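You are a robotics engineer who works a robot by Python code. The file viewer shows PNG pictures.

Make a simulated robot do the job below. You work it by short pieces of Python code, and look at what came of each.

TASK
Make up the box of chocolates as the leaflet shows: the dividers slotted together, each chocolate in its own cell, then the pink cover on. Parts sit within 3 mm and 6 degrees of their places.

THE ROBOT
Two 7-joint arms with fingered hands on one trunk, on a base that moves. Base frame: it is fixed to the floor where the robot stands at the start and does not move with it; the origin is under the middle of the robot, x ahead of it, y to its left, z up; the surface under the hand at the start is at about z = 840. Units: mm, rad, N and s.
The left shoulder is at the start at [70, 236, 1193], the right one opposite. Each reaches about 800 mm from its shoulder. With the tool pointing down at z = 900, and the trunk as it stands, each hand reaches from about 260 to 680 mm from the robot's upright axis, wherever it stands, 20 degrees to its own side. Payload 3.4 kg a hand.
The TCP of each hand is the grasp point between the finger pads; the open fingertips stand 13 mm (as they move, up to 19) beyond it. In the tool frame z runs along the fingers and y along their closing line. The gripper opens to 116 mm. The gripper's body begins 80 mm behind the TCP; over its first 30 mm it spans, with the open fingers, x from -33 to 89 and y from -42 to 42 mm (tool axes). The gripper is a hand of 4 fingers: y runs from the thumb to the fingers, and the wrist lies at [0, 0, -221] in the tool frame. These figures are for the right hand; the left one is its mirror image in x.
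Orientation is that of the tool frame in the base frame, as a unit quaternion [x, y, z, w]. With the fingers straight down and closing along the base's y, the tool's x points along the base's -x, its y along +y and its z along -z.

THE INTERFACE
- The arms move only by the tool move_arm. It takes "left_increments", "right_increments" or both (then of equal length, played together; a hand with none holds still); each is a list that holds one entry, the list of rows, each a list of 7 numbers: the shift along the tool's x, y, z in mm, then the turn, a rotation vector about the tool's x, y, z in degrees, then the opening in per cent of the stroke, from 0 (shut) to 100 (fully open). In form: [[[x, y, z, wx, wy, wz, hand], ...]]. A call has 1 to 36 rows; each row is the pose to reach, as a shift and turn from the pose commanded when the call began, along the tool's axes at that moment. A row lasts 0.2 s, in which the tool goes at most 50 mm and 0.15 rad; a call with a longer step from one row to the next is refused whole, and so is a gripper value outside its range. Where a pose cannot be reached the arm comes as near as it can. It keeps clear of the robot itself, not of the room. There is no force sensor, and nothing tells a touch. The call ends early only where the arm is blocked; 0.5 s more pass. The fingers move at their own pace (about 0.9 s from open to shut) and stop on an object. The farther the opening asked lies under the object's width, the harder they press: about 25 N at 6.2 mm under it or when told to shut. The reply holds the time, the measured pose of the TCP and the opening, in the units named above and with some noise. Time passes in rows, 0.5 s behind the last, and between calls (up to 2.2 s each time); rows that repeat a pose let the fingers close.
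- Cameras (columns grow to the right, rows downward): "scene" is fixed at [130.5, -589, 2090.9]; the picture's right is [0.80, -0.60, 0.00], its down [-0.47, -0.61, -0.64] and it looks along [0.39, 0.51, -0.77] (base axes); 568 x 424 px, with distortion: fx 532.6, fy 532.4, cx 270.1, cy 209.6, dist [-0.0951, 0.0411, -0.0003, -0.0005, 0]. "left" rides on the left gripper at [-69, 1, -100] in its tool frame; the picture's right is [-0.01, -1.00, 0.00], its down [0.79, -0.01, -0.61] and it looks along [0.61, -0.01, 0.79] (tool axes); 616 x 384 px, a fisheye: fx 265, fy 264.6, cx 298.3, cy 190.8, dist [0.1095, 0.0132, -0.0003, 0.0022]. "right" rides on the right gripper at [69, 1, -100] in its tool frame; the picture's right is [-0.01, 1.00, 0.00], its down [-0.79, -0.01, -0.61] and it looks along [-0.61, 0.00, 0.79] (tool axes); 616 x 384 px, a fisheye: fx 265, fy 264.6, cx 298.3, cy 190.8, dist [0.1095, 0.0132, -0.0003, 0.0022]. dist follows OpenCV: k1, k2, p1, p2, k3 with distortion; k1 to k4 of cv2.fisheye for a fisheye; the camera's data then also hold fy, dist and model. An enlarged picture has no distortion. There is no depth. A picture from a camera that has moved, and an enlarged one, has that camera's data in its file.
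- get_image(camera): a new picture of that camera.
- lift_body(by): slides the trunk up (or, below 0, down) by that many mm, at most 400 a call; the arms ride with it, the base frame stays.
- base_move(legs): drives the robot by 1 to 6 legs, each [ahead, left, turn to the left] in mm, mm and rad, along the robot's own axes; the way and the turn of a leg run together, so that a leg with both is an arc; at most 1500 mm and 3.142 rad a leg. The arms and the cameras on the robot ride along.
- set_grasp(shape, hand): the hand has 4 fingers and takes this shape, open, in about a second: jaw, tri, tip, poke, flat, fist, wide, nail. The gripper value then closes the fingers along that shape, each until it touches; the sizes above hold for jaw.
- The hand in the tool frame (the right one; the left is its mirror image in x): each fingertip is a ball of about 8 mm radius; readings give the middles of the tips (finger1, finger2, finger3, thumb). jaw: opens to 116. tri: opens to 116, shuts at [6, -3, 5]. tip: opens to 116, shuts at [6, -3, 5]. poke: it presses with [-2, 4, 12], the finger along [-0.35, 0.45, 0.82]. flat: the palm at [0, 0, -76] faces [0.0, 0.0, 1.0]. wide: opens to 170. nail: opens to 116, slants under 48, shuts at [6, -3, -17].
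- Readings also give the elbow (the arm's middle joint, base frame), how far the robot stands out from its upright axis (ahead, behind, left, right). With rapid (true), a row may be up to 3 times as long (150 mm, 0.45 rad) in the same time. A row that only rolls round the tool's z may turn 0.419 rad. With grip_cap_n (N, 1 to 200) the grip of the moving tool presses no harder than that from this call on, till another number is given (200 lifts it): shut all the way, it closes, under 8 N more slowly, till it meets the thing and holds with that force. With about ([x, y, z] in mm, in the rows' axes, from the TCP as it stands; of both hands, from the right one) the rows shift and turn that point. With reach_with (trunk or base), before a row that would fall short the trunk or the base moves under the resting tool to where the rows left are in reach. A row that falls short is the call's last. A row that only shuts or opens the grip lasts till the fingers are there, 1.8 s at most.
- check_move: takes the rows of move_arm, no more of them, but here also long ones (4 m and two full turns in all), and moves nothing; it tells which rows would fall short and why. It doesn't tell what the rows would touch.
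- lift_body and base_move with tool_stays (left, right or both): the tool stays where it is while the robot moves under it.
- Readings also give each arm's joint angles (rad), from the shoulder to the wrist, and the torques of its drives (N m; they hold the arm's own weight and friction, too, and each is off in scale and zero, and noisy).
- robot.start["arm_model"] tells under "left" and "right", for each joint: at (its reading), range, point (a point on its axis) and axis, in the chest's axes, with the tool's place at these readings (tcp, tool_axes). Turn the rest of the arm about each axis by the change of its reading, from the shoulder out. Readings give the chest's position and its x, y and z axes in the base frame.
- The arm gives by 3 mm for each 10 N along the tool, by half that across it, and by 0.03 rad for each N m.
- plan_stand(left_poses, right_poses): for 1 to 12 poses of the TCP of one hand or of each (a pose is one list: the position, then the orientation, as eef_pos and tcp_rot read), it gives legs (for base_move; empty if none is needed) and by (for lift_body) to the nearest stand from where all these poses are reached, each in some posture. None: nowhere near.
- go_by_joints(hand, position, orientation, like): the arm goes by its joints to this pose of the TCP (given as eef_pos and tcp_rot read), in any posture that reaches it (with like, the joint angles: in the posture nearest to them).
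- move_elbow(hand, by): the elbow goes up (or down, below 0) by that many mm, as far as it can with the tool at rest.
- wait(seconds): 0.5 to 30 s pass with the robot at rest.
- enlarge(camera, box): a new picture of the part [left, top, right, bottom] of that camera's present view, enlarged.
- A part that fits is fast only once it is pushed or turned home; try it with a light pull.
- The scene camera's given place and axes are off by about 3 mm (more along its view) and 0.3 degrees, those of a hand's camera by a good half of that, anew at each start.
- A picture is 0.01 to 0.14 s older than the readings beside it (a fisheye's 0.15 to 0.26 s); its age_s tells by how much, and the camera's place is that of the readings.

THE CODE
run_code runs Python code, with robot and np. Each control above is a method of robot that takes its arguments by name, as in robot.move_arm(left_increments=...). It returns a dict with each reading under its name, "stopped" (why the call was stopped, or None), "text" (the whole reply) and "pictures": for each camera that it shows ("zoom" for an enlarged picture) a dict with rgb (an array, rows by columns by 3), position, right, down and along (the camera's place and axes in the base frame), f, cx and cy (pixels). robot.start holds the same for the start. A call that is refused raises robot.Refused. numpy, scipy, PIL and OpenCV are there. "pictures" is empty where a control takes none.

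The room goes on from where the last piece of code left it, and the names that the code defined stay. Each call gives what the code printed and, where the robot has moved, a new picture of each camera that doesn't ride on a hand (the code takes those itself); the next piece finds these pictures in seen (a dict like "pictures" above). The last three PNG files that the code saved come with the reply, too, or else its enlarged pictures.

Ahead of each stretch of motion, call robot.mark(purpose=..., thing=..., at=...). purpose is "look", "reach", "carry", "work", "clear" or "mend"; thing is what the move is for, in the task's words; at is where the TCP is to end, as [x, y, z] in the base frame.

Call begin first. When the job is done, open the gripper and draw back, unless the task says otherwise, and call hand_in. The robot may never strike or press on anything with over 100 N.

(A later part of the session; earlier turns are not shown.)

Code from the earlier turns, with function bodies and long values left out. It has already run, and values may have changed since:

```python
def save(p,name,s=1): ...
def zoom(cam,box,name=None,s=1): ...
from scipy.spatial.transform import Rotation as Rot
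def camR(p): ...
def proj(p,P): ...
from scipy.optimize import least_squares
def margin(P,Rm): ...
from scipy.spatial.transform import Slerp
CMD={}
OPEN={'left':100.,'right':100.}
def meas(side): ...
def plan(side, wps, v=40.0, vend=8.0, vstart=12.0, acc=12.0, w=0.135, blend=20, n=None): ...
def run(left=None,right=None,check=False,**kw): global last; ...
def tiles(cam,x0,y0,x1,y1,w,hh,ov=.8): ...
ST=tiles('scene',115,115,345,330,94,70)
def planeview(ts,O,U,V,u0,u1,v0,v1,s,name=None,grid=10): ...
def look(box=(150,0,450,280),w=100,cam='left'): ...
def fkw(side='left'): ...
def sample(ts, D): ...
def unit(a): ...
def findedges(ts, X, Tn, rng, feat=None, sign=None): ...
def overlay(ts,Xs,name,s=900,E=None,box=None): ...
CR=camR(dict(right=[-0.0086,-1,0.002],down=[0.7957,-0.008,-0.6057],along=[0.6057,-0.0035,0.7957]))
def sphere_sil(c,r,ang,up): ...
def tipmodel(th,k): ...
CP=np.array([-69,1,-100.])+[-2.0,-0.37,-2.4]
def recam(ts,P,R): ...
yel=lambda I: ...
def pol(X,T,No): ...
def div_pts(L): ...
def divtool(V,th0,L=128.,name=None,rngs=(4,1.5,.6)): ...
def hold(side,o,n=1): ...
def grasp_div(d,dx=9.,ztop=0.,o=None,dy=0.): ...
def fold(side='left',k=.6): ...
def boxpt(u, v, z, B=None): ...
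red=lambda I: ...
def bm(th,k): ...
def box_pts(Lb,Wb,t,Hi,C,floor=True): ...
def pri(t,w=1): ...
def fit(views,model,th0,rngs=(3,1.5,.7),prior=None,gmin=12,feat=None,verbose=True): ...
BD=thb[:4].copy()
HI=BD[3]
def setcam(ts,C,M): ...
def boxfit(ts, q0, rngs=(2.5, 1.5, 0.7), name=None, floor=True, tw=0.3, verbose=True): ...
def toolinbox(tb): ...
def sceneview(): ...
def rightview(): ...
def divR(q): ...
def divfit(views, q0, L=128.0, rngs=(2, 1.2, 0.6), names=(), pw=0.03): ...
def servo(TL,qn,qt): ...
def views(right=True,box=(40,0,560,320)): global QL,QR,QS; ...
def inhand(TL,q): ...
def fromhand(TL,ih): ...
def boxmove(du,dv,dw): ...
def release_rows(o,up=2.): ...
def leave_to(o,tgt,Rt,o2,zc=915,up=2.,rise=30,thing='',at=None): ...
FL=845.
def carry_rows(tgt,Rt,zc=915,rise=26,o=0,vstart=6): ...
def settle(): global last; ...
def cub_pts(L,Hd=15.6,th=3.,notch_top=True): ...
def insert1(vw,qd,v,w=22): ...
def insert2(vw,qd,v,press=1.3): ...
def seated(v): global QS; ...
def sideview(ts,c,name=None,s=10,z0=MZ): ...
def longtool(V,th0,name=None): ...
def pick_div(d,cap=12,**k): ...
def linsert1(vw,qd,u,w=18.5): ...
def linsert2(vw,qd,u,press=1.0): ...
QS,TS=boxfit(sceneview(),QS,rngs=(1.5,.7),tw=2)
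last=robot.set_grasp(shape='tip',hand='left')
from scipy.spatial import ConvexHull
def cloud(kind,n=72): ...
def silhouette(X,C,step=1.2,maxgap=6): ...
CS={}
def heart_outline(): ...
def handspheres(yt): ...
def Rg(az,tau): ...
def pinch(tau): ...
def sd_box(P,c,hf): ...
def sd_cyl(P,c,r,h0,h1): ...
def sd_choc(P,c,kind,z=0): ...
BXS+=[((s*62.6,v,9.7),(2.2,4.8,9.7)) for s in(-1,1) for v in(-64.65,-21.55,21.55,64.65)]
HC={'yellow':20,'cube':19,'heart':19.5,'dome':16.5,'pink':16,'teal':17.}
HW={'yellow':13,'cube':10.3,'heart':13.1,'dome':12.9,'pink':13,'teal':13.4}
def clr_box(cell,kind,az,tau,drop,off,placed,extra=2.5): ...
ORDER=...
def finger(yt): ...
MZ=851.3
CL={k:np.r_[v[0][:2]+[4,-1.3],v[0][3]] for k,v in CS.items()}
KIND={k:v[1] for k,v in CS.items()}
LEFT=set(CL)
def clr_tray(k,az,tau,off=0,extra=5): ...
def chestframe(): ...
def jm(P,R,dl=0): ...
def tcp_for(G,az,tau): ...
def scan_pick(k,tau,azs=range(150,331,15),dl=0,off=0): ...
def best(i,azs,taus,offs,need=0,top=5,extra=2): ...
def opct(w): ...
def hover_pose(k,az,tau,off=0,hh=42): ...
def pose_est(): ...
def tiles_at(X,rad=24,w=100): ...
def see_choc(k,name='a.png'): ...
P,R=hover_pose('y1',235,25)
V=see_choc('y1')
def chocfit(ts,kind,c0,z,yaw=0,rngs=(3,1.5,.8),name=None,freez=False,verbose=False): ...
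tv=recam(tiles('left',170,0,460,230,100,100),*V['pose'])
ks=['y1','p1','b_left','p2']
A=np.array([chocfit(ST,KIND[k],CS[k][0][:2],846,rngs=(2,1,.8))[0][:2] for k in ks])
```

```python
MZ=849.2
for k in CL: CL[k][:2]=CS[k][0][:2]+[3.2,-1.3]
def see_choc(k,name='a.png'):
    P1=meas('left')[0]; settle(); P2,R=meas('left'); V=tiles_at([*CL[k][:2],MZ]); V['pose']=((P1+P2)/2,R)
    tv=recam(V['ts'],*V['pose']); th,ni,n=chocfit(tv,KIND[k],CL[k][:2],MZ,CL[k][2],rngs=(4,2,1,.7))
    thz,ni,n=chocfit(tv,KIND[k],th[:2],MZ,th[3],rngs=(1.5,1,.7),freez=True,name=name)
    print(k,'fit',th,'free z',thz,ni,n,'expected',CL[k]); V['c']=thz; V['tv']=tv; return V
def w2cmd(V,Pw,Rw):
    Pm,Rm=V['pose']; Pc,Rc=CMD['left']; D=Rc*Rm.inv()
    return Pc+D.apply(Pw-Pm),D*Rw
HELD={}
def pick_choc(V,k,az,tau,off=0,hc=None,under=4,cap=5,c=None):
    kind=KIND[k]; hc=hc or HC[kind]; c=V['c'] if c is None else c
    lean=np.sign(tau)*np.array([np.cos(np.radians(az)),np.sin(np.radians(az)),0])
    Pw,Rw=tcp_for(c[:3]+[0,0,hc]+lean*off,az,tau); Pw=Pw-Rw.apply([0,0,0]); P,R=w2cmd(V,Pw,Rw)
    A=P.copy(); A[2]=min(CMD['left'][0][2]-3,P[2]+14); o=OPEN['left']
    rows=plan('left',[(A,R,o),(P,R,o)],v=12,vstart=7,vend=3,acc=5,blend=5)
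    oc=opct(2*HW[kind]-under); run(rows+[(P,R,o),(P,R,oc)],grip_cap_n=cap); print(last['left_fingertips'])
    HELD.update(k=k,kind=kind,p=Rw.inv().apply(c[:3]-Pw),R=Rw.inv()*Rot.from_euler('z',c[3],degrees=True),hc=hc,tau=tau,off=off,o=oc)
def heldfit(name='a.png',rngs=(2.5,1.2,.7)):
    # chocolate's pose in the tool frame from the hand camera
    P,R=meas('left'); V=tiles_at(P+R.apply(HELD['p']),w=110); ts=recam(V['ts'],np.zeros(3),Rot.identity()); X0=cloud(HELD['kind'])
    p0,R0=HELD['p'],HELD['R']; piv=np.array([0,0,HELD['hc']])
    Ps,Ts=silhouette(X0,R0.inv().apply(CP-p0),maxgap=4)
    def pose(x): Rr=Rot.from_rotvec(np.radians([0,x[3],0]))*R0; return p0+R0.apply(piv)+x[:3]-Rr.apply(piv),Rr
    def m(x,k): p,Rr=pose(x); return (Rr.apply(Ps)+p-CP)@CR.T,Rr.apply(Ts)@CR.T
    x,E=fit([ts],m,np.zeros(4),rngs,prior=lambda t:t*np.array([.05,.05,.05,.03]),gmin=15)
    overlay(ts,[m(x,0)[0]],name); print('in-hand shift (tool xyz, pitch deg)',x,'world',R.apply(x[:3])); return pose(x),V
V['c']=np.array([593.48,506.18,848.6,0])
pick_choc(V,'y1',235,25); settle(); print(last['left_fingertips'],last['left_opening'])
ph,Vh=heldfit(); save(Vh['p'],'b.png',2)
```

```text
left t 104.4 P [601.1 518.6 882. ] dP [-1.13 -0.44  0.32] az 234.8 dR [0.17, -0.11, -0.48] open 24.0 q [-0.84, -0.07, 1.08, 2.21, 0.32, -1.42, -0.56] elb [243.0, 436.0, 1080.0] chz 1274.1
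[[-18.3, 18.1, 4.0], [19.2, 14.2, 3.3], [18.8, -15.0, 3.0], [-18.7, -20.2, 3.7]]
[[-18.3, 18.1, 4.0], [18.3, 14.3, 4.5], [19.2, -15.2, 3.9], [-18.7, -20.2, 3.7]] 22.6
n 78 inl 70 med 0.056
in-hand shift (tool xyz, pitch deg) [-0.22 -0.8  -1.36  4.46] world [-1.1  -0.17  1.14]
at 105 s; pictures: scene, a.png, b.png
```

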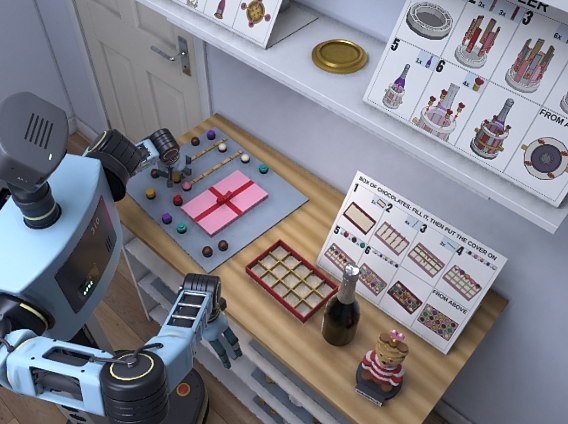

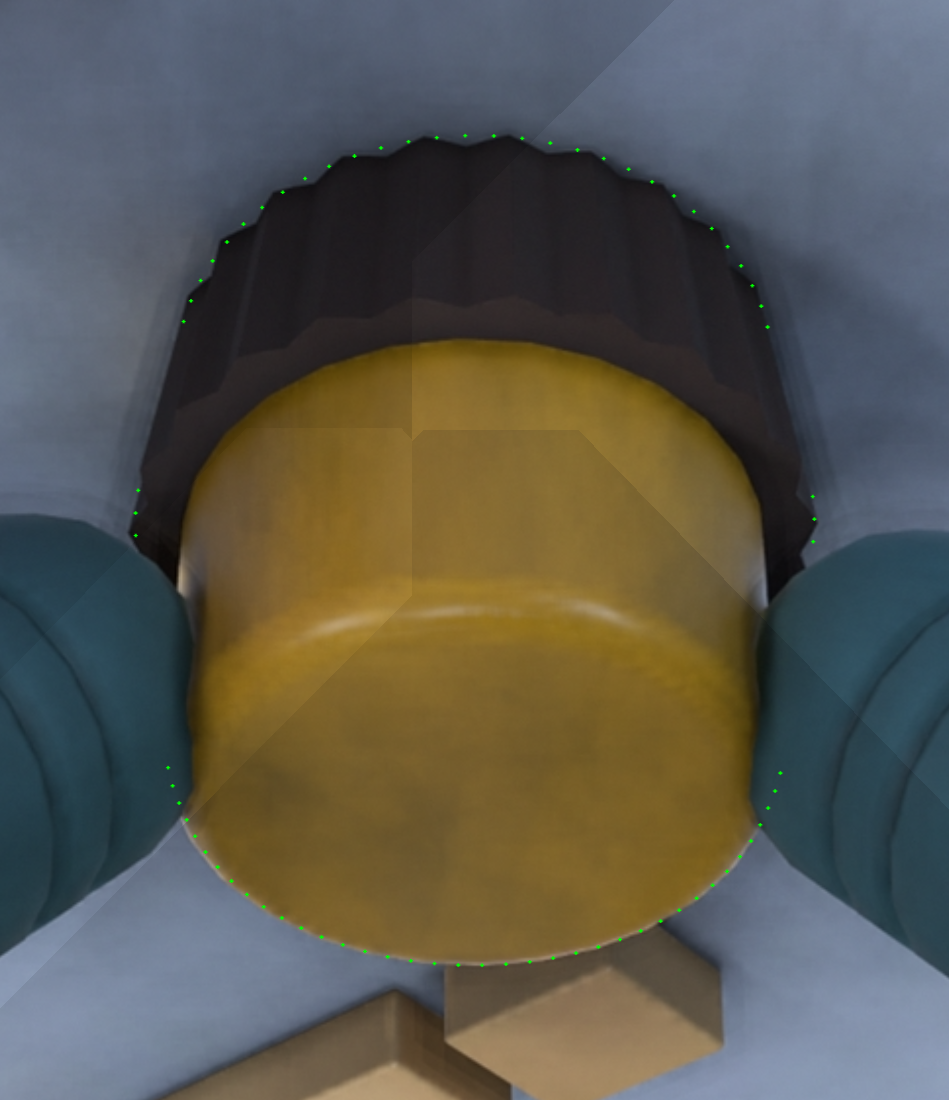

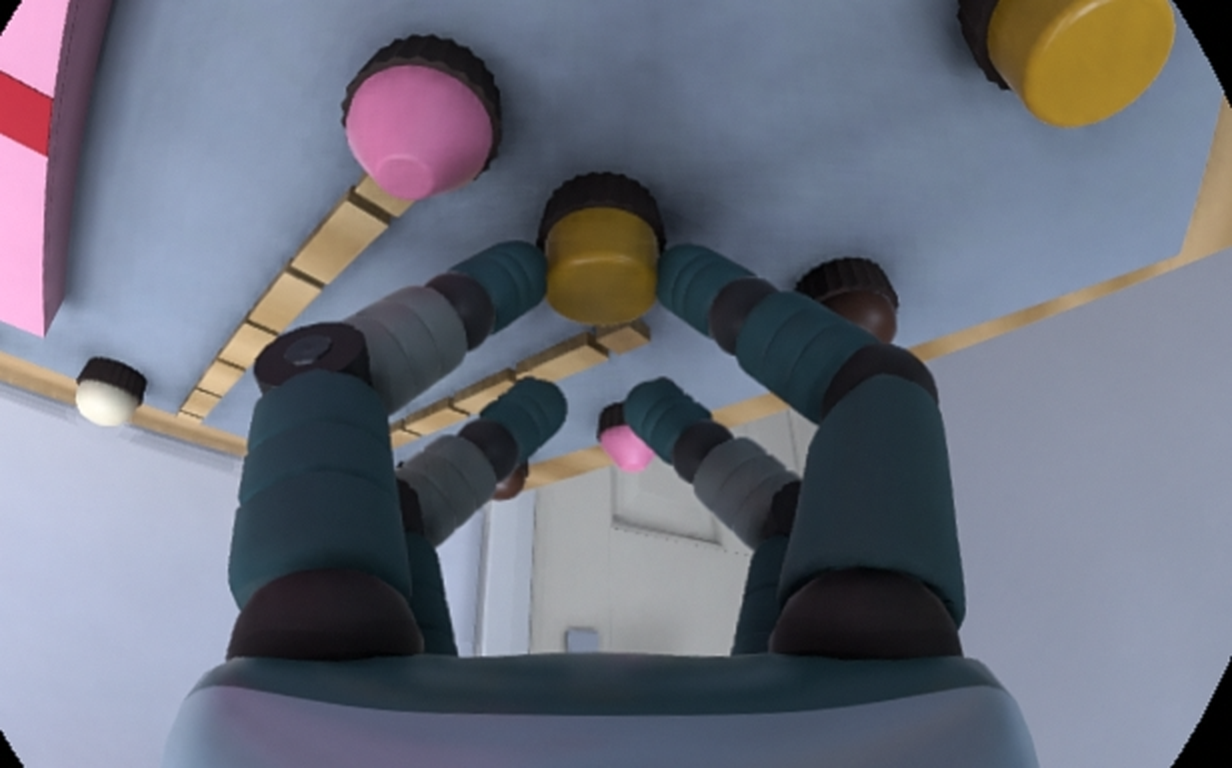

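```python
BOX=np.array([648.9,-3.3,7.1]); FL=845.8; QL=np.array([648.5,-3.4,846.2,0,0,7.1])
def grid_pts(C):
    X=[];T=[];No=[]
    for ax,poss,half,cross in ((0,(-21.55,21.55),104,(-64.65,-21.55,21.55,64.65)),(1,(-64.65,-21.55,21.55,64.65),58,(-21.55,21.55))):
        e=np.eye(3)[ax]; g=np.eye(3)[1-ax]
        for p in poss:
            s=np.sign(p-C[ax])
            for a in np.arange(-half,half+1,4.):
                if np.abs(a-np.array(cross)).min()>4: X.append(e*(p+s*1.5)+g*a+[0,0,15.3]); T.append(g); No.append(e*s+[0,0,1])
    return np.array(X),np.array(T),np.array(No,float)
def boxfit2(ts,q0,rngs=(3,1.5,.8,.6),name=None,tilt=False):
    q0=np.array(q0,float); M=camR(ts[0]); C=ts[0]['position']; free=[0,1,2,5]+([3,4] if tilt else [])
    RR=lambda q:Rot.from_rotvec(np.radians([q[3],q[4],0]))*Rot.from_euler('z',q[5],degrees=True)
    Cb=RR(q0).inv().apply(C-q0[:3]); X,T,No=box_pts(*BD,Cb,False); X=X+[0,0,HI]; sets=[(X,T,No),grid_pts(Cb)]
    def m(x,k):
        q=q0.copy(); q[free]=x; R=RR(q); X,T,No=sets[k]; Xc=(R.apply(X)+q[:3]-C)@M.T; Tc=R.apply(T)@M.T; return Xc,Tc,pol(Xc,Tc,R.apply(No)@M.T)
    x=q0[free].copy()
    for rng in rngs:
        E=[]
        for k,ft in enumerate((red,yel)):
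            o=m(x,k); dm,nm,g=findedges(ts,o[0],o[1],rng,ft,o[2]); E.append((nm*np.linalg.norm(o[0],axis=1)[:,None],(g>10)&(o[0][:,2]>10)))
        f=lambda t:np.concatenate([np.einsum('ij,ij->i',unit(m(t,k)[0]),E[k][0])[E[k][1]] for k in (0,1)]+[(t-q0[free])*.02])
        x=least_squares(f,x,loss='cauchy',f_scale=max(.15,rng/5)).x
    r=f(x); q=q0.copy(); q[free]=x; print('box',q,'n',len(r),'inl',int((abs(r)<.35).sum()))
    if name:
        Xa=np.concatenate([m(x,0)[0],m(x,1)[0]]); Xa=Xa[(Xa[:,2]>10)&(abs(Xa[:,0]/Xa[:,2])<1.2)&(abs(Xa[:,1]/Xa[:,2])<.8)]; overlay(ts,[Xa],name)
    R=RR(q); return q,setcam(ts,R.inv().apply(C-q[:3]),M@R.as_matrix())
def held_pose_for(c,yaw_az,tau):  # tool pose that puts the held chocolate's base at c (world)
    R=Rg(yaw_az,tau); return np.array(c)-R.apply(HELD['p']),R
def carry_choc(cell,azb,hov=30):
    robot.mark(purpose='carry',thing=NAME[HELD['k']]+' chocolate',at=held_pose_for(boxpt(*cell,FL+4),azb+BOX[2],HELD['tau'])[0].tolist())
    P,R=held_pose_for(boxpt(*cell,FL+hov),azb+BOX[2],HELD['tau']); zc=P[2]+(FL+48-(FL+hov))
    run(carry_rows(P,R,zc=zc,rise=24,o=HELD['o'])); LEFT.discard(HELD['k'])
NAME={k:{'pu':'purple','b':'brown','p':'pink','y':'yellow','h':'heart','t':'teal','w':'white'}[k.split('_')[0].rstrip('12')] for k in CL}
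def see_box(name='c.png'):
    settle(); V=look((110,0,500,300),130); q,TL=boxfit2(recam(V['ts'],*V['pose']),QL,name=name)
    (p,Rh),_=heldfit(); Pt,Rt=toolinbox(TL); cb=Pt+Rt.apply(p); Rb_=Rt*Rh
    print('chocolate base in box',cb,'axis',Rb_.apply([0,0,1])*57.3,'pinch',Pt+Rt.apply(pinch(HELD['tau'])),last['left_fingertips']); V.update(TL=TL,cb=cb,Rb=Rb_); return V
carry_choc(ORDER[0][0],185); VB=see_box()
zoom('right',[255,245,345,335],'b.png',1.5);
```

```text
left t 109.1 P [704.3   4.2 908.7] dP [-2.26 -1.02  0.61] az 191.8 dR [0.19, -0.06, -0.19] open 22.3 q [0.28, 0.25, -0.17, 1.72, -0.13, -1.8, -0.39] elb [473.0, 243.0, 1027.0] chz 1272.1
box [645.27  -3.53 846.2    0.     0.     7.09] n 200 inl 198
n 78 inl 72 med 0.054
in-hand shift (tool xyz, pitch deg) [ 0.75 -0.5   0.69 -0.02] world [ 0.85  0.69 -0.31]
chocolate base in box [45.38 -0.17 29.91] axis [ 0.04 -0.15 57.3 ] pinch [44.46 -0.8  50.21] [[-19.1, 18.5, 5.0], [18.5, 17.4, 3.2], [19.2, -16.4, 3.9], [-17.9, -19.0, 5.2]]
at 110 s; pictures: scene, c.png, a.png, b.png
```

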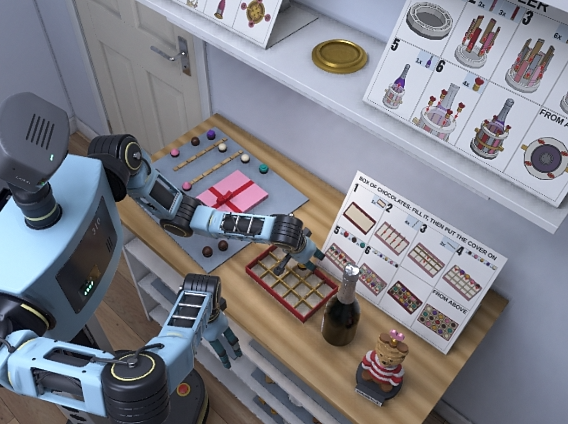

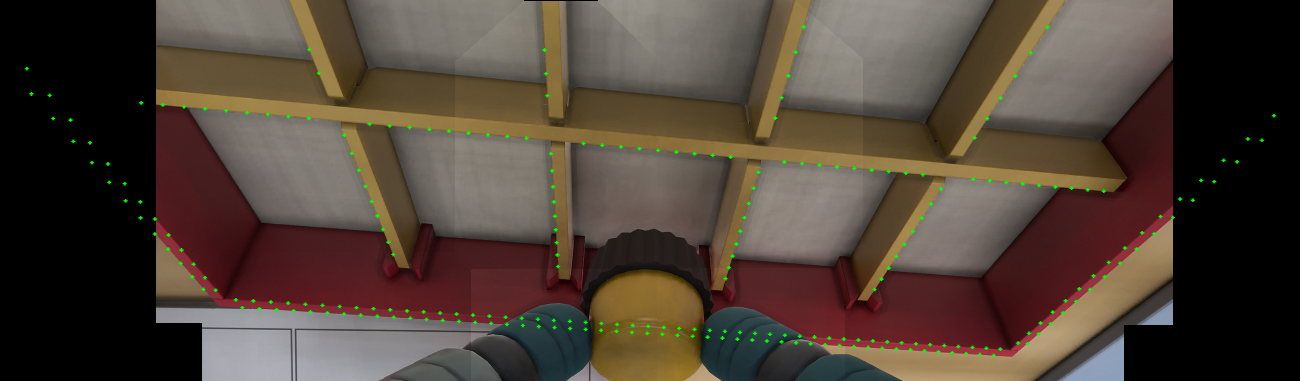

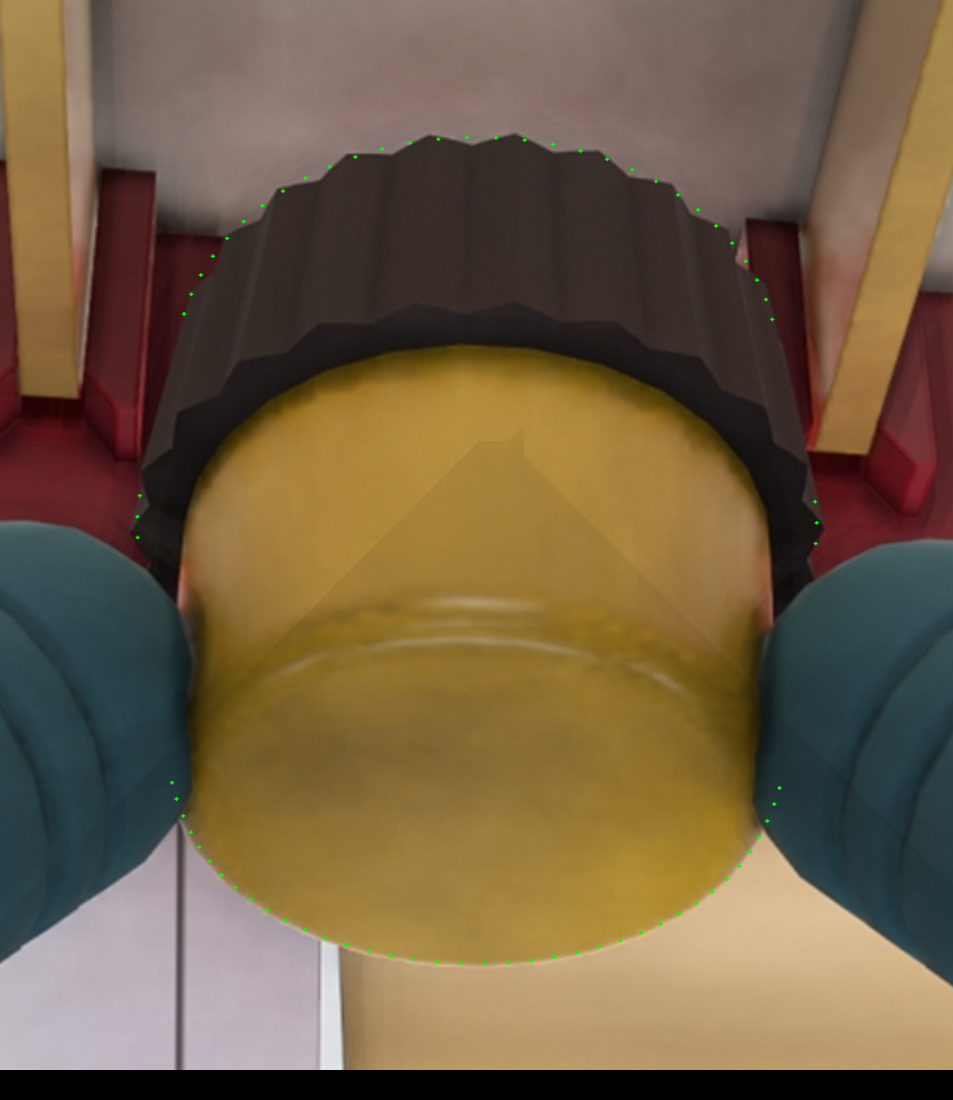

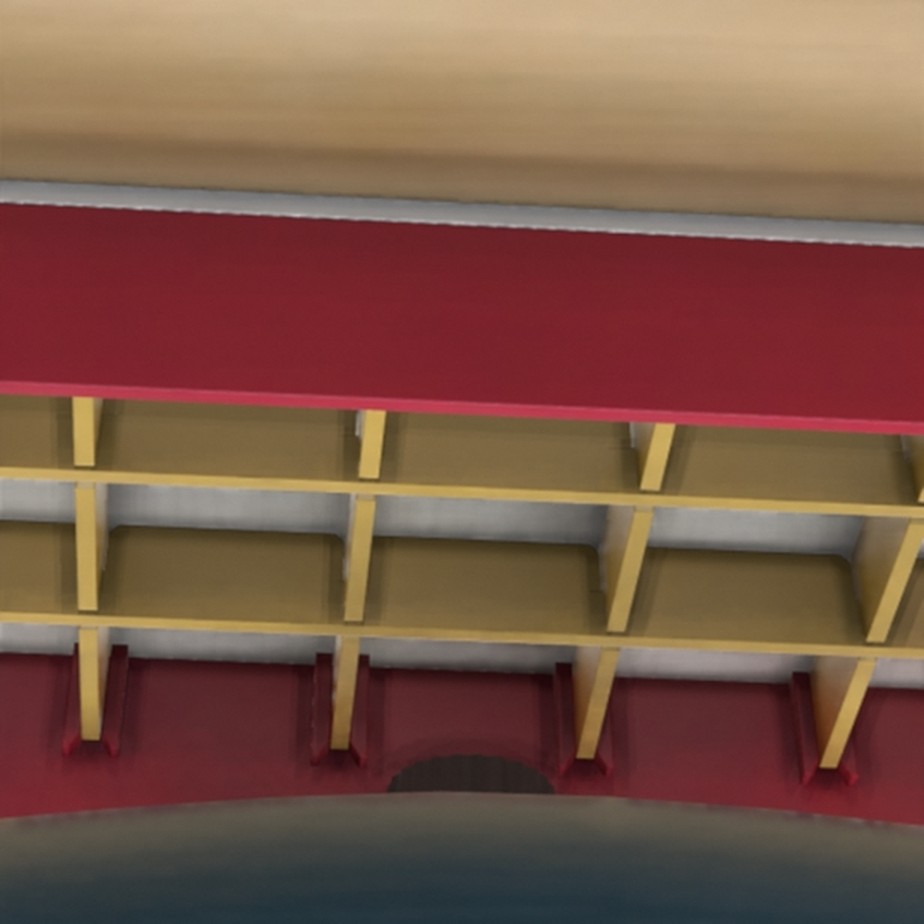

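```python
def lower_choc(VB,cell,pw,dyaw=0,cb=None):
    TL=VB['TL']; Pt,Rt=toolinbox(TL); cb=VB['cb'] if cb is None else cb; pz=(Pt+Rt.apply(pinch(HELD['tau'])))[2]
    P,R=servo(TL,[*cb,0,0,0],[cell[0],cell[1],cb[2]-(pz-pw),dyaw,0,0]); A=P.copy(); A[2]=CMD['left'][0][2]-7; o=HELD['o']
    run(plan('left',[(A,R,o),(P,R,o)],v=9,vstart=6,vend=2.5,acc=4,blend=4))
lower_choc(VB,ORDER[0][0],23.8); VB=see_box()
zoom('right',[255,245,345,335],'b.png',1.5);
```

```text
left t 111.0 P [702.3   5.8 882.2] dP [-2.    0.76  0.53] az 192.0 dR [0.15, 0.05, -0.07] open 21.0 q [0.25, 0.24, -0.18, 1.67, -0.14, -1.74, -0.37] elb [464.0, 248.0, 1020.0] chz 1272.1
box [645.94  -2.46 845.58   0.     0.     7.04] n 171 inl 160
n 75 inl 61 med 0.040
in-hand shift (tool xyz, pitch deg) [ 0.89 -0.02  0.8  -0.59] world [ 1.11  0.26 -0.35]
chocolate base in box [42.67  0.05  4.09] axis [ 0.61 -0.1  57.3 ] pinch [41.75 -0.11 24.43] [[-18.8, 18.0, 5.2], [19.1, 18.6, 3.9], [19.2, -16.4, 3.9], [-17.9, -19.0, 5.2]]
at 112 s; pictures: scene, c.png, a.png, b.png
```

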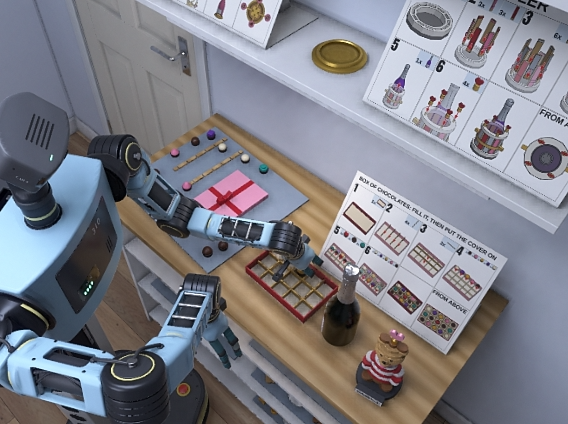

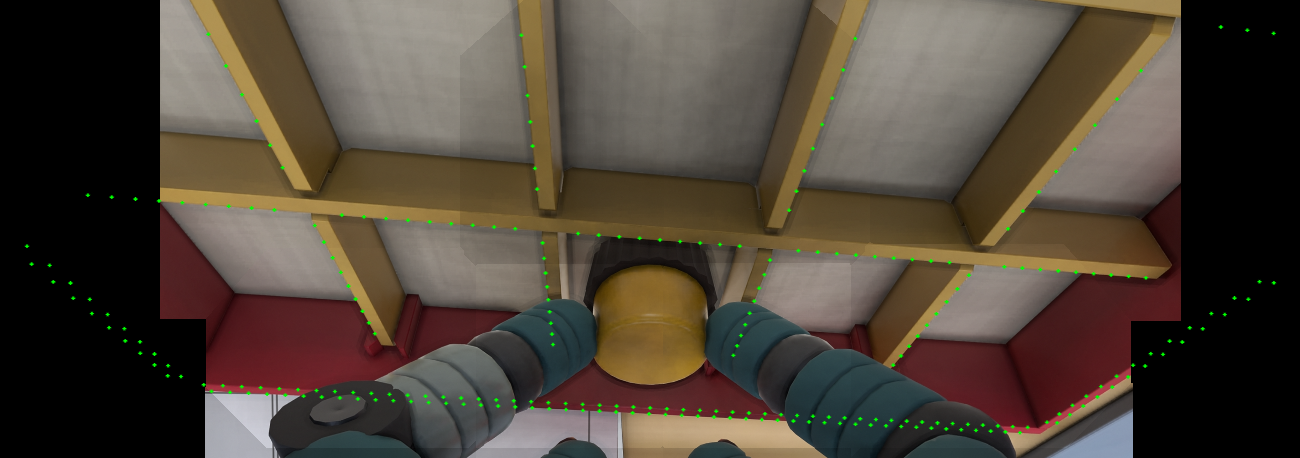

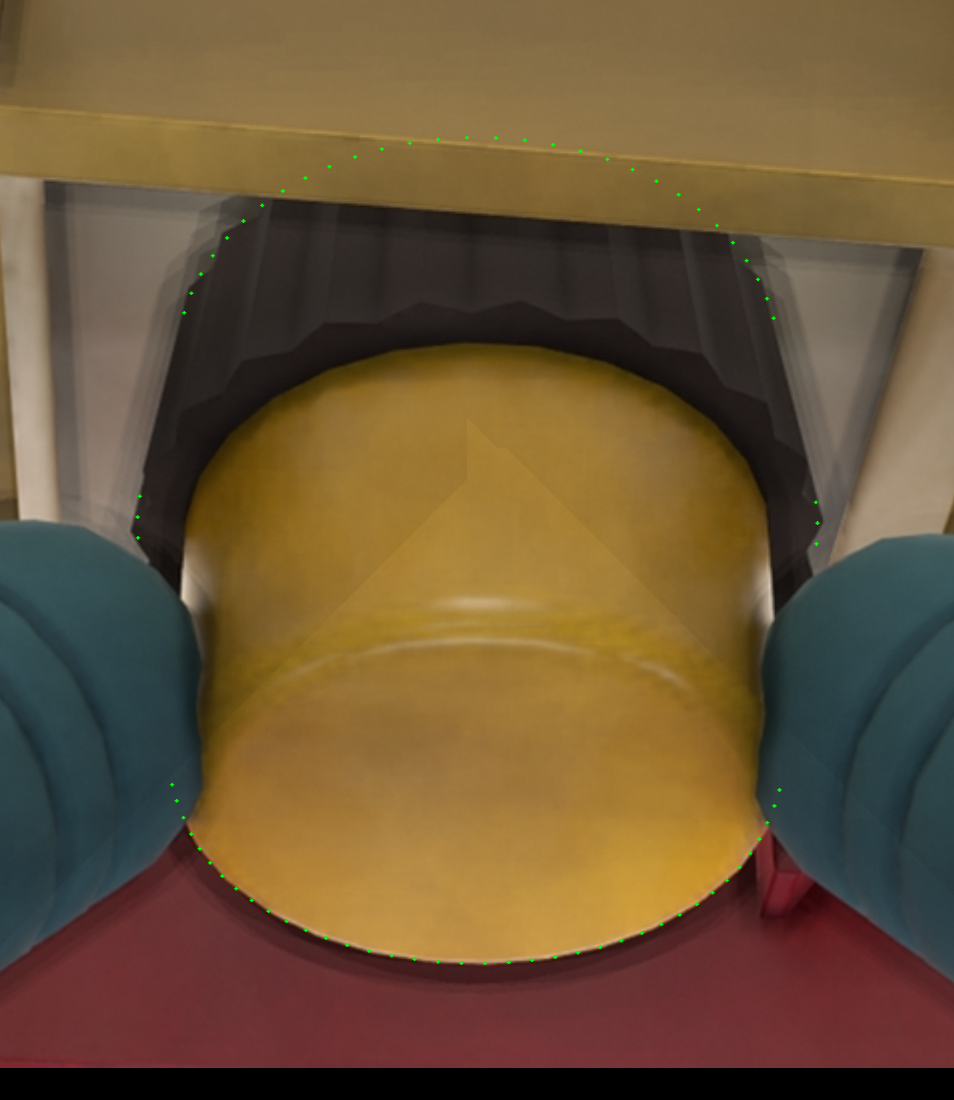

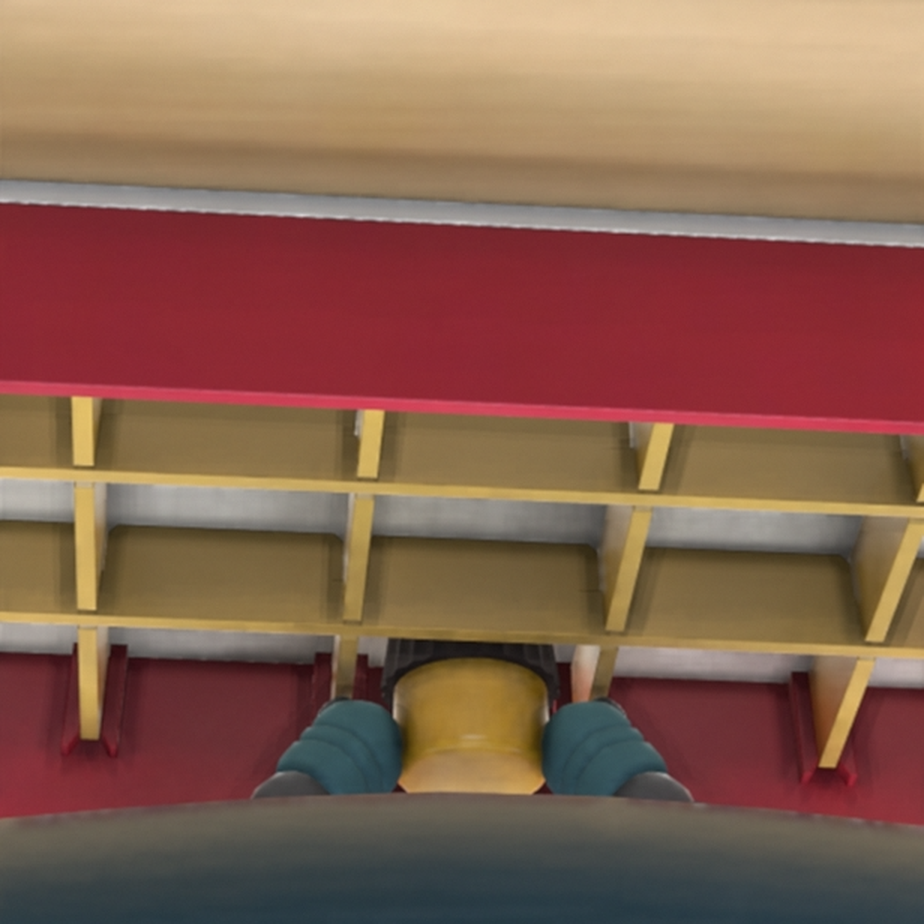

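```python
def topcloud(kind):
    X=cloud(kind); return X[144:]
def sil_dense(X,C,step=1.2):
    d=unit(X.mean(0)-C); e1=unit(np.cross(d,[0.3,.9,.1])); e2=np.cross(d,e1); Y=X-C; uv=np.c_[Y@e1,Y@e2]/(Y@d)[:,None]
    hv=ConvexHull(uv).vertices; P=[];T=[]
    for i,j in zip(hv,np.roll(hv,-1)):
        L=np.linalg.norm(X[j]-X[i]); n=max(1,int(L/step))
        for s in (np.arange(n)+.5)/n: P.append(X[i]+s*(X[j]-X[i])); T.append((X[j]-X[i])/L)
    P=np.array(P); return P,np.array(T),P-X.mean(0)
FEAT={'cube':lambda I:I[...,2]-I[...,1],'heart':red}
def topfit(ts,kind,c,yaw,R0=Rot.identity(),rngs=(3,2,1,.6),name=None,shift=.3):
    C=ts[0]['position']; M=camR(ts[0]); X0=topcloud(kind); x=np.array([0,0,yaw],float); c=np.array(c,float)
    for rng in rngs:
        Rz=R0*Rot.from_euler('z',x[2],degrees=True); P,T,No=sil_dense(X0,Rz.inv().apply(C-c))
        def m(x,k):
            R=R0*Rot.from_euler('z',x[2],degrees=True); Xc=(R.apply(P)+c+R0.apply([x[0],x[1],0])-C)@M.T; Tc=R.apply(T)@M.T; return Xc,Tc,pol(Xc,Tc,R.apply(No)@M.T)
        x,E=fit([ts],m,x,(rng,),prior=lambda t:t[:2]*shift,gmin=12,feat=FEAT[kind],verbose=False)
    r=np.einsum('ij,ij->i',unit(m(x,0)[0]),E[0][1])
    if name: overlay(ts,[m(x,0)[0]],name,box=None if C[2]<1500 else (lambda X:(lambda a,b:(a.min()-.004,a.max()+.004,b.min()-.004,b.max()+.004))(X[:,0]/X[:,2],X[:,1]/X[:,2]))(m(x,0)[0]))
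    return x,int(((abs(r)<.35)&E[0][2]).sum()),len(r)
for k,n,ys in (('pu_far','a.png',(10,25,40)),('pu_near','b.png',(-20,-5,10)),('h','c.png',(120,135,150))):
    rs=[topfit(ST,KIND[k],CS[k][0][:3],y) for y in ys]; print(k,rs); b=max(rs,key=lambda r:r[1]); topfit(ST,KIND[k],CS[k][0][:3],b[0][2],name=n); CL[k][2]=b[0][2]
```

```text
pu_far [(array([ 0.21,  0.58, 24.57]), 63, 90), (array([ 0.21,  0.55, 24.46]), 56, 90), (array([ 0.13,  0.36, 22.99]), 61, 90)]
pu_near [(array([ 0.16,  0.21, -8.66]), 71, 90), (array([ 0.16,  0.21, -8.66]), 71, 90), (array([ 0.16,  0.21, -8.66]), 71, 90)]
h [(array([  0.59,  -0.31, 140.88]), 66, 74), (array([  0.59,  -0.32, 140.92]), 66, 74), (array([  0.59,  -0.31, 140.89]), 66, 74)]
at 112 s; pictures: a.png, b.png, c.png
```

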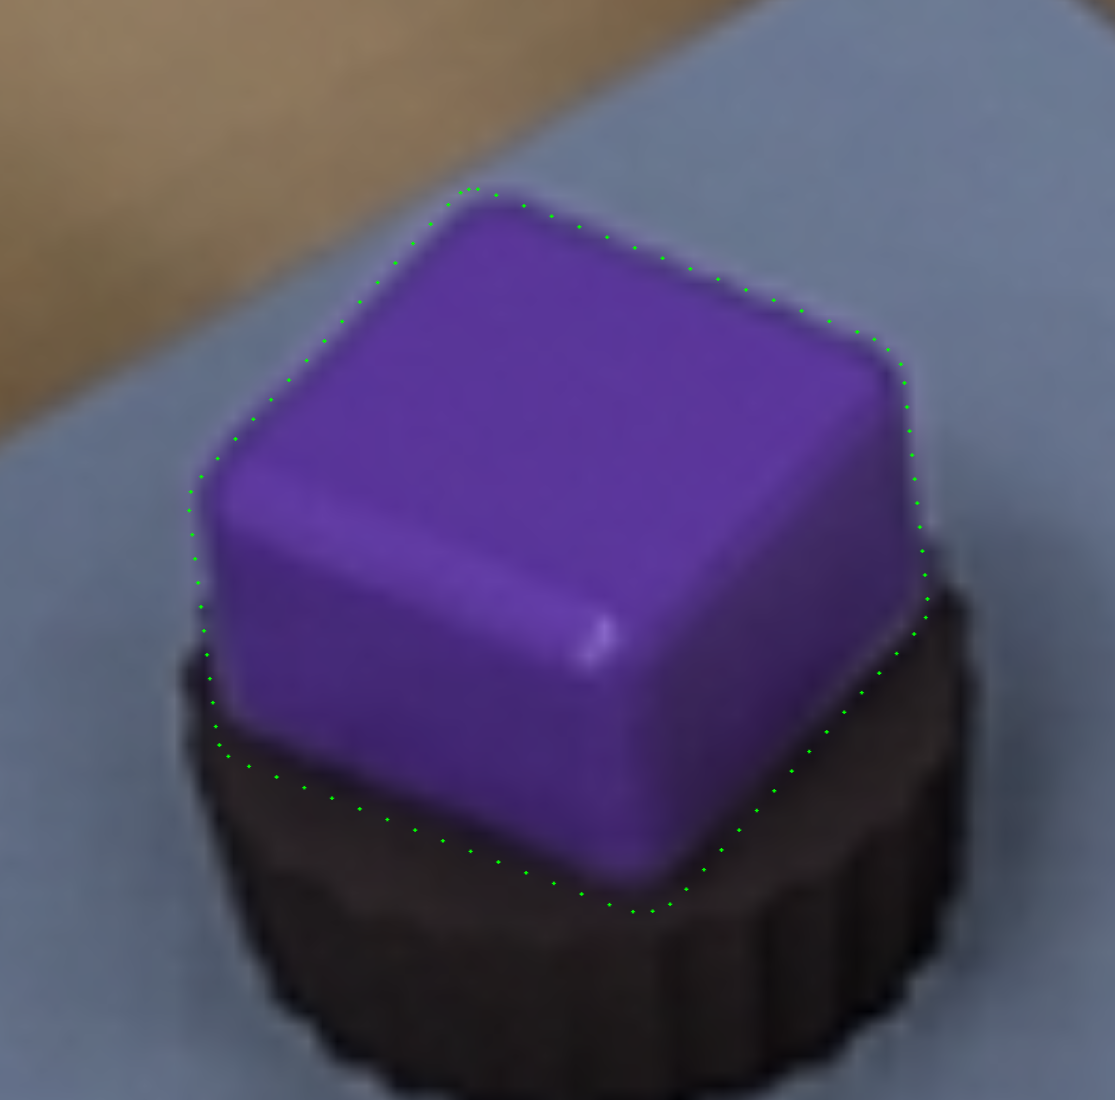

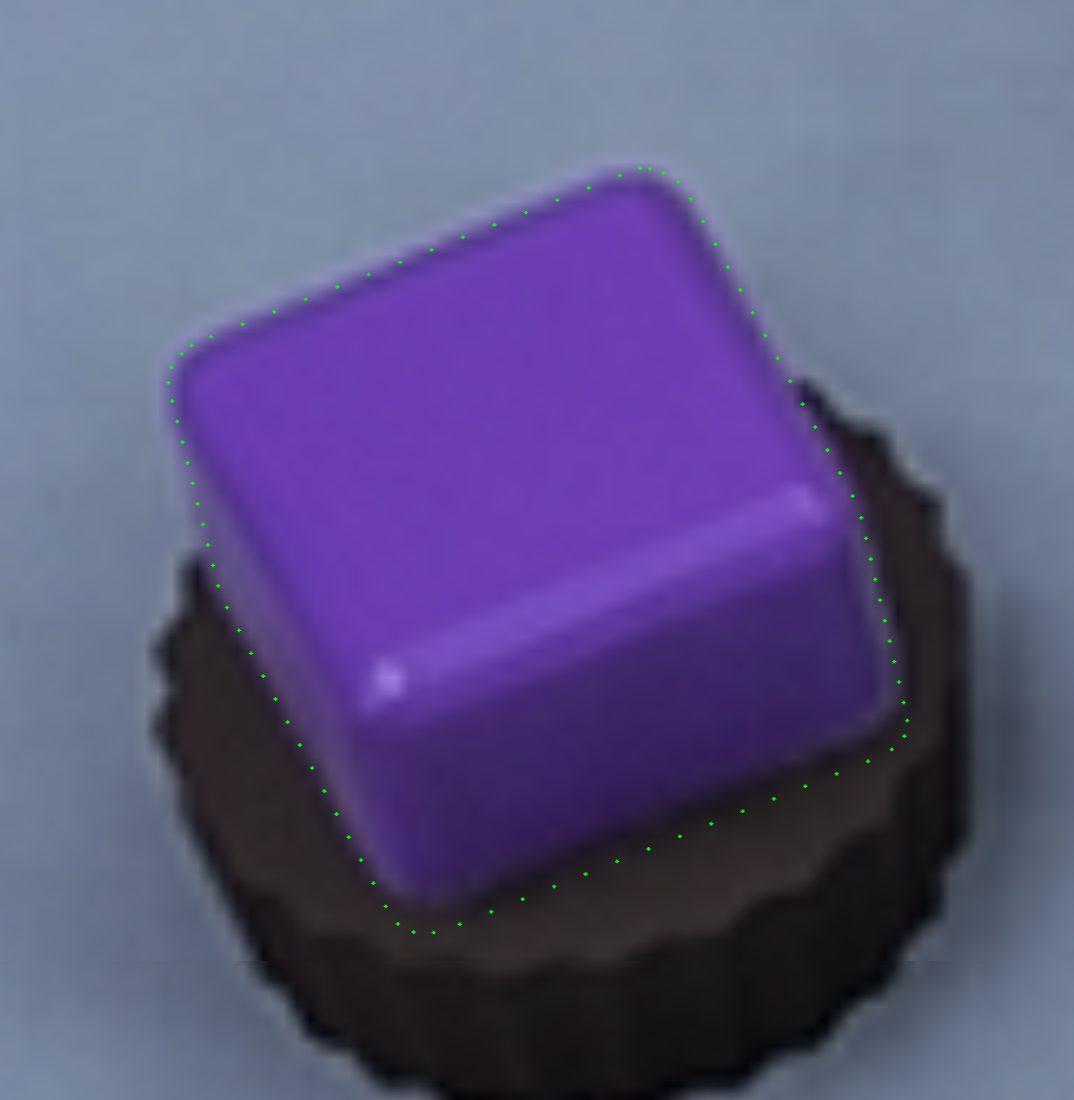

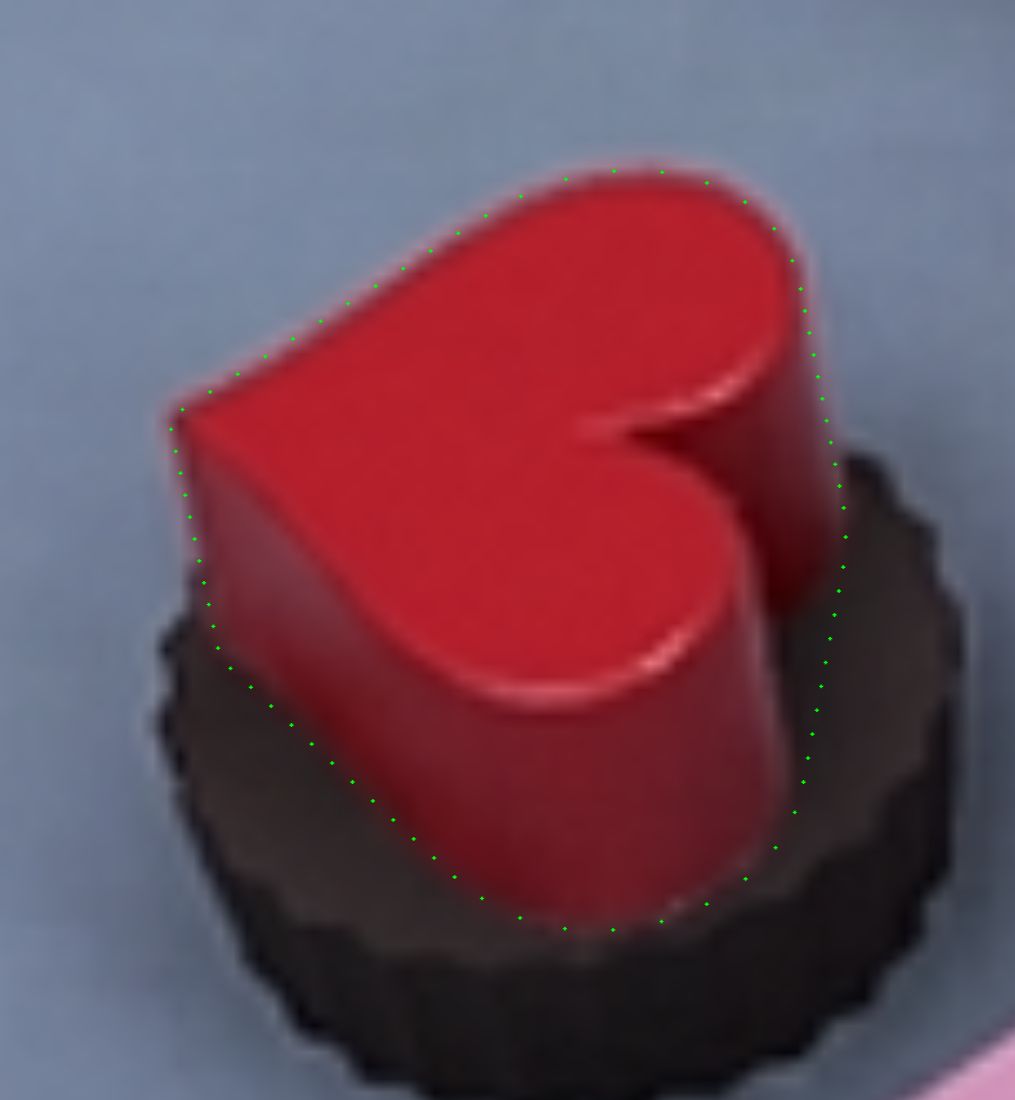

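```python
_cloud=cloud
def cloud(kind,n=72):
    X=_cloud(kind,n)
    if kind=='cube':
        X[72:144,2]=11.3; T=X[144:]; T[T[:,2]==10,2]=11.3; T[:,:2]*=.985
    return X
PLACED=[]
def release_to(k,az,tau,off=0,extra=5,down=.8,zc=None,check=False,hh=42):
    P,R=CMD['left']; o=opct(2*HW[HELD['kind']]+extra); P1=P-[0,0,down]
    rows=[(P1,R,HELD['o']),(P1,R,o)] if down else [(P,R,o)]
    keep=CMD['left'],OPEN['left']; CMD['left']=(P1,R); OPEN['left']=o
    T,Rt=hover_pose(k,az,tau,off,hh); o2=opct(2*HW[KIND[k]]+10); d=unit((T-P1)*[1,1,0]); sl=Slerp([0,1],Rot.concatenate([R,Rt]))
    zc=zc or max(P1[2]+36,T[2]+12); A=P1+d*25; A[2]=zc; B=T-d*30; B[2]=zc
    rows+=plan('left',[(P1+[0,0,22],R,o),(A,sl(.04),o),(B,sl(.96),o2),(T,Rt,o2)],vstart=6,vend=5,blend=12)
    CMD['left'],OPEN['left']=keep
    if check: run(rows,check=True); return
    robot.mark(purpose='reach',thing=NAME[k]+' chocolate',at=(T-[0,0,24]).tolist())
    run(rows)
def check_box(name='c.png'):
    global QS
    QS,TS=boxfit(sceneview(),QS,rngs=(2,1,.7),tw=2,verbose=False); print('scene box',QS); Xs=[]; C=TS[0]['position']
    for cell,kind,yaw in PLACED:
        # only the part above the dividers and walls is matched
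        X0=cloud(kind); X0=X0[X0[:,2]>(11.5 if kind in('dome','pink') else 15)]; c=np.array([*cell,0.]); x=np.array([0,0,yaw],float); M=camR(TS[0])
        for rng in (3,2,1,.6):
            Rz=Rot.from_euler('z',x[2],degrees=True); P,T,No=sil_dense(cloud(kind),Rz.inv().apply(C-c),1.5)
            Pw=Rz.apply(P)+c+[x[0],x[1],0]; dd=unit(C-Pw); vis=np.ones(len(P),bool)
            for s in np.arange(1,45,1.):
                Q=Pw+dd*s
                for cc,hf in BXS: vis&=sd_box(Q,np.array(cc),np.array(hf))>.4
            P,T=P[vis],T[vis]
            def m(x,k): R=Rot.from_euler('z',x[2] if kind in('cube','heart') else 0,degrees=True); return (R.apply(P)+c+[x[0],x[1],0]-C)@M.T,R.apply(T)@M.T
            x,E=fit([TS],m,x,(rng,),prior=lambda t:(t-[0,0,yaw])*.02,gmin=12,verbose=False)
        r=np.einsum('ij,ij->i',unit(m(x,0)[0]),E[0][1]); Xs.append(m(x,0)[0]); s=''
        if kind in('cube','heart'): s=str(topfit(TS,kind,c+[x[0],x[1],0],yaw,shift=.1))
        print(kind,np.round(cell),'off',x[:2],'|%.1f|'%np.hypot(*x[:2]),int(((abs(r)<.35)&E[0][2]).sum()),len(r),s)
    X=(np.array([[u,v,w] for u in(-70,70) for v in(-112,112) for w in(0,30)])-C)@M.T; a=X[:,0]/X[:,2]; b=X[:,1]/X[:,2]
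    overlay(TS,Xs,name,box=(a.min(),a.max(),b.min(),b.max())); return TS
print(clr_tray('pu_far',204,25),jm(*hover_pose('pu_far',204,25)))
release_to('pu_far',204,25); PLACED.append((ORDER[0][0],'yellow',0))
V=see_choc('pu_far'); print(topfit(V['tv'],'cube',V['c'][:3],V['c'][3],name='b.png')); TS=check_box()
```

```text
23.198547298516115 (0.7, -1.5, 496)
left t 117.2 P [805.5 615.3 903.3] dP [ 0.32 -0.88 -0.19] az 203.9 dR [-0.03, -0.27, -0.14] open 32.3 q [-0.63, 0.61, 1.26, 1.31, 0.7, -1.22, -1.39] elb [427.0, 485.0, 1100.0] chz 1273.1
pu_far fit [790.86 610.9  849.2   23.01] free z [790.51 610.72 849.79  22.7 ] 48 49 expected [791.27 609.99  24.57]
(array([ 0.61,  0.05, 22.91]), 76, 88)
scene box [645.76  -4.05 841.99  -0.1    0.17   7.14]
yellow [43.  0.] off [-2.03 -0.67] |2.1| 74 76
at 118 s; pictures: scene, a.png, b.png, c.png
```

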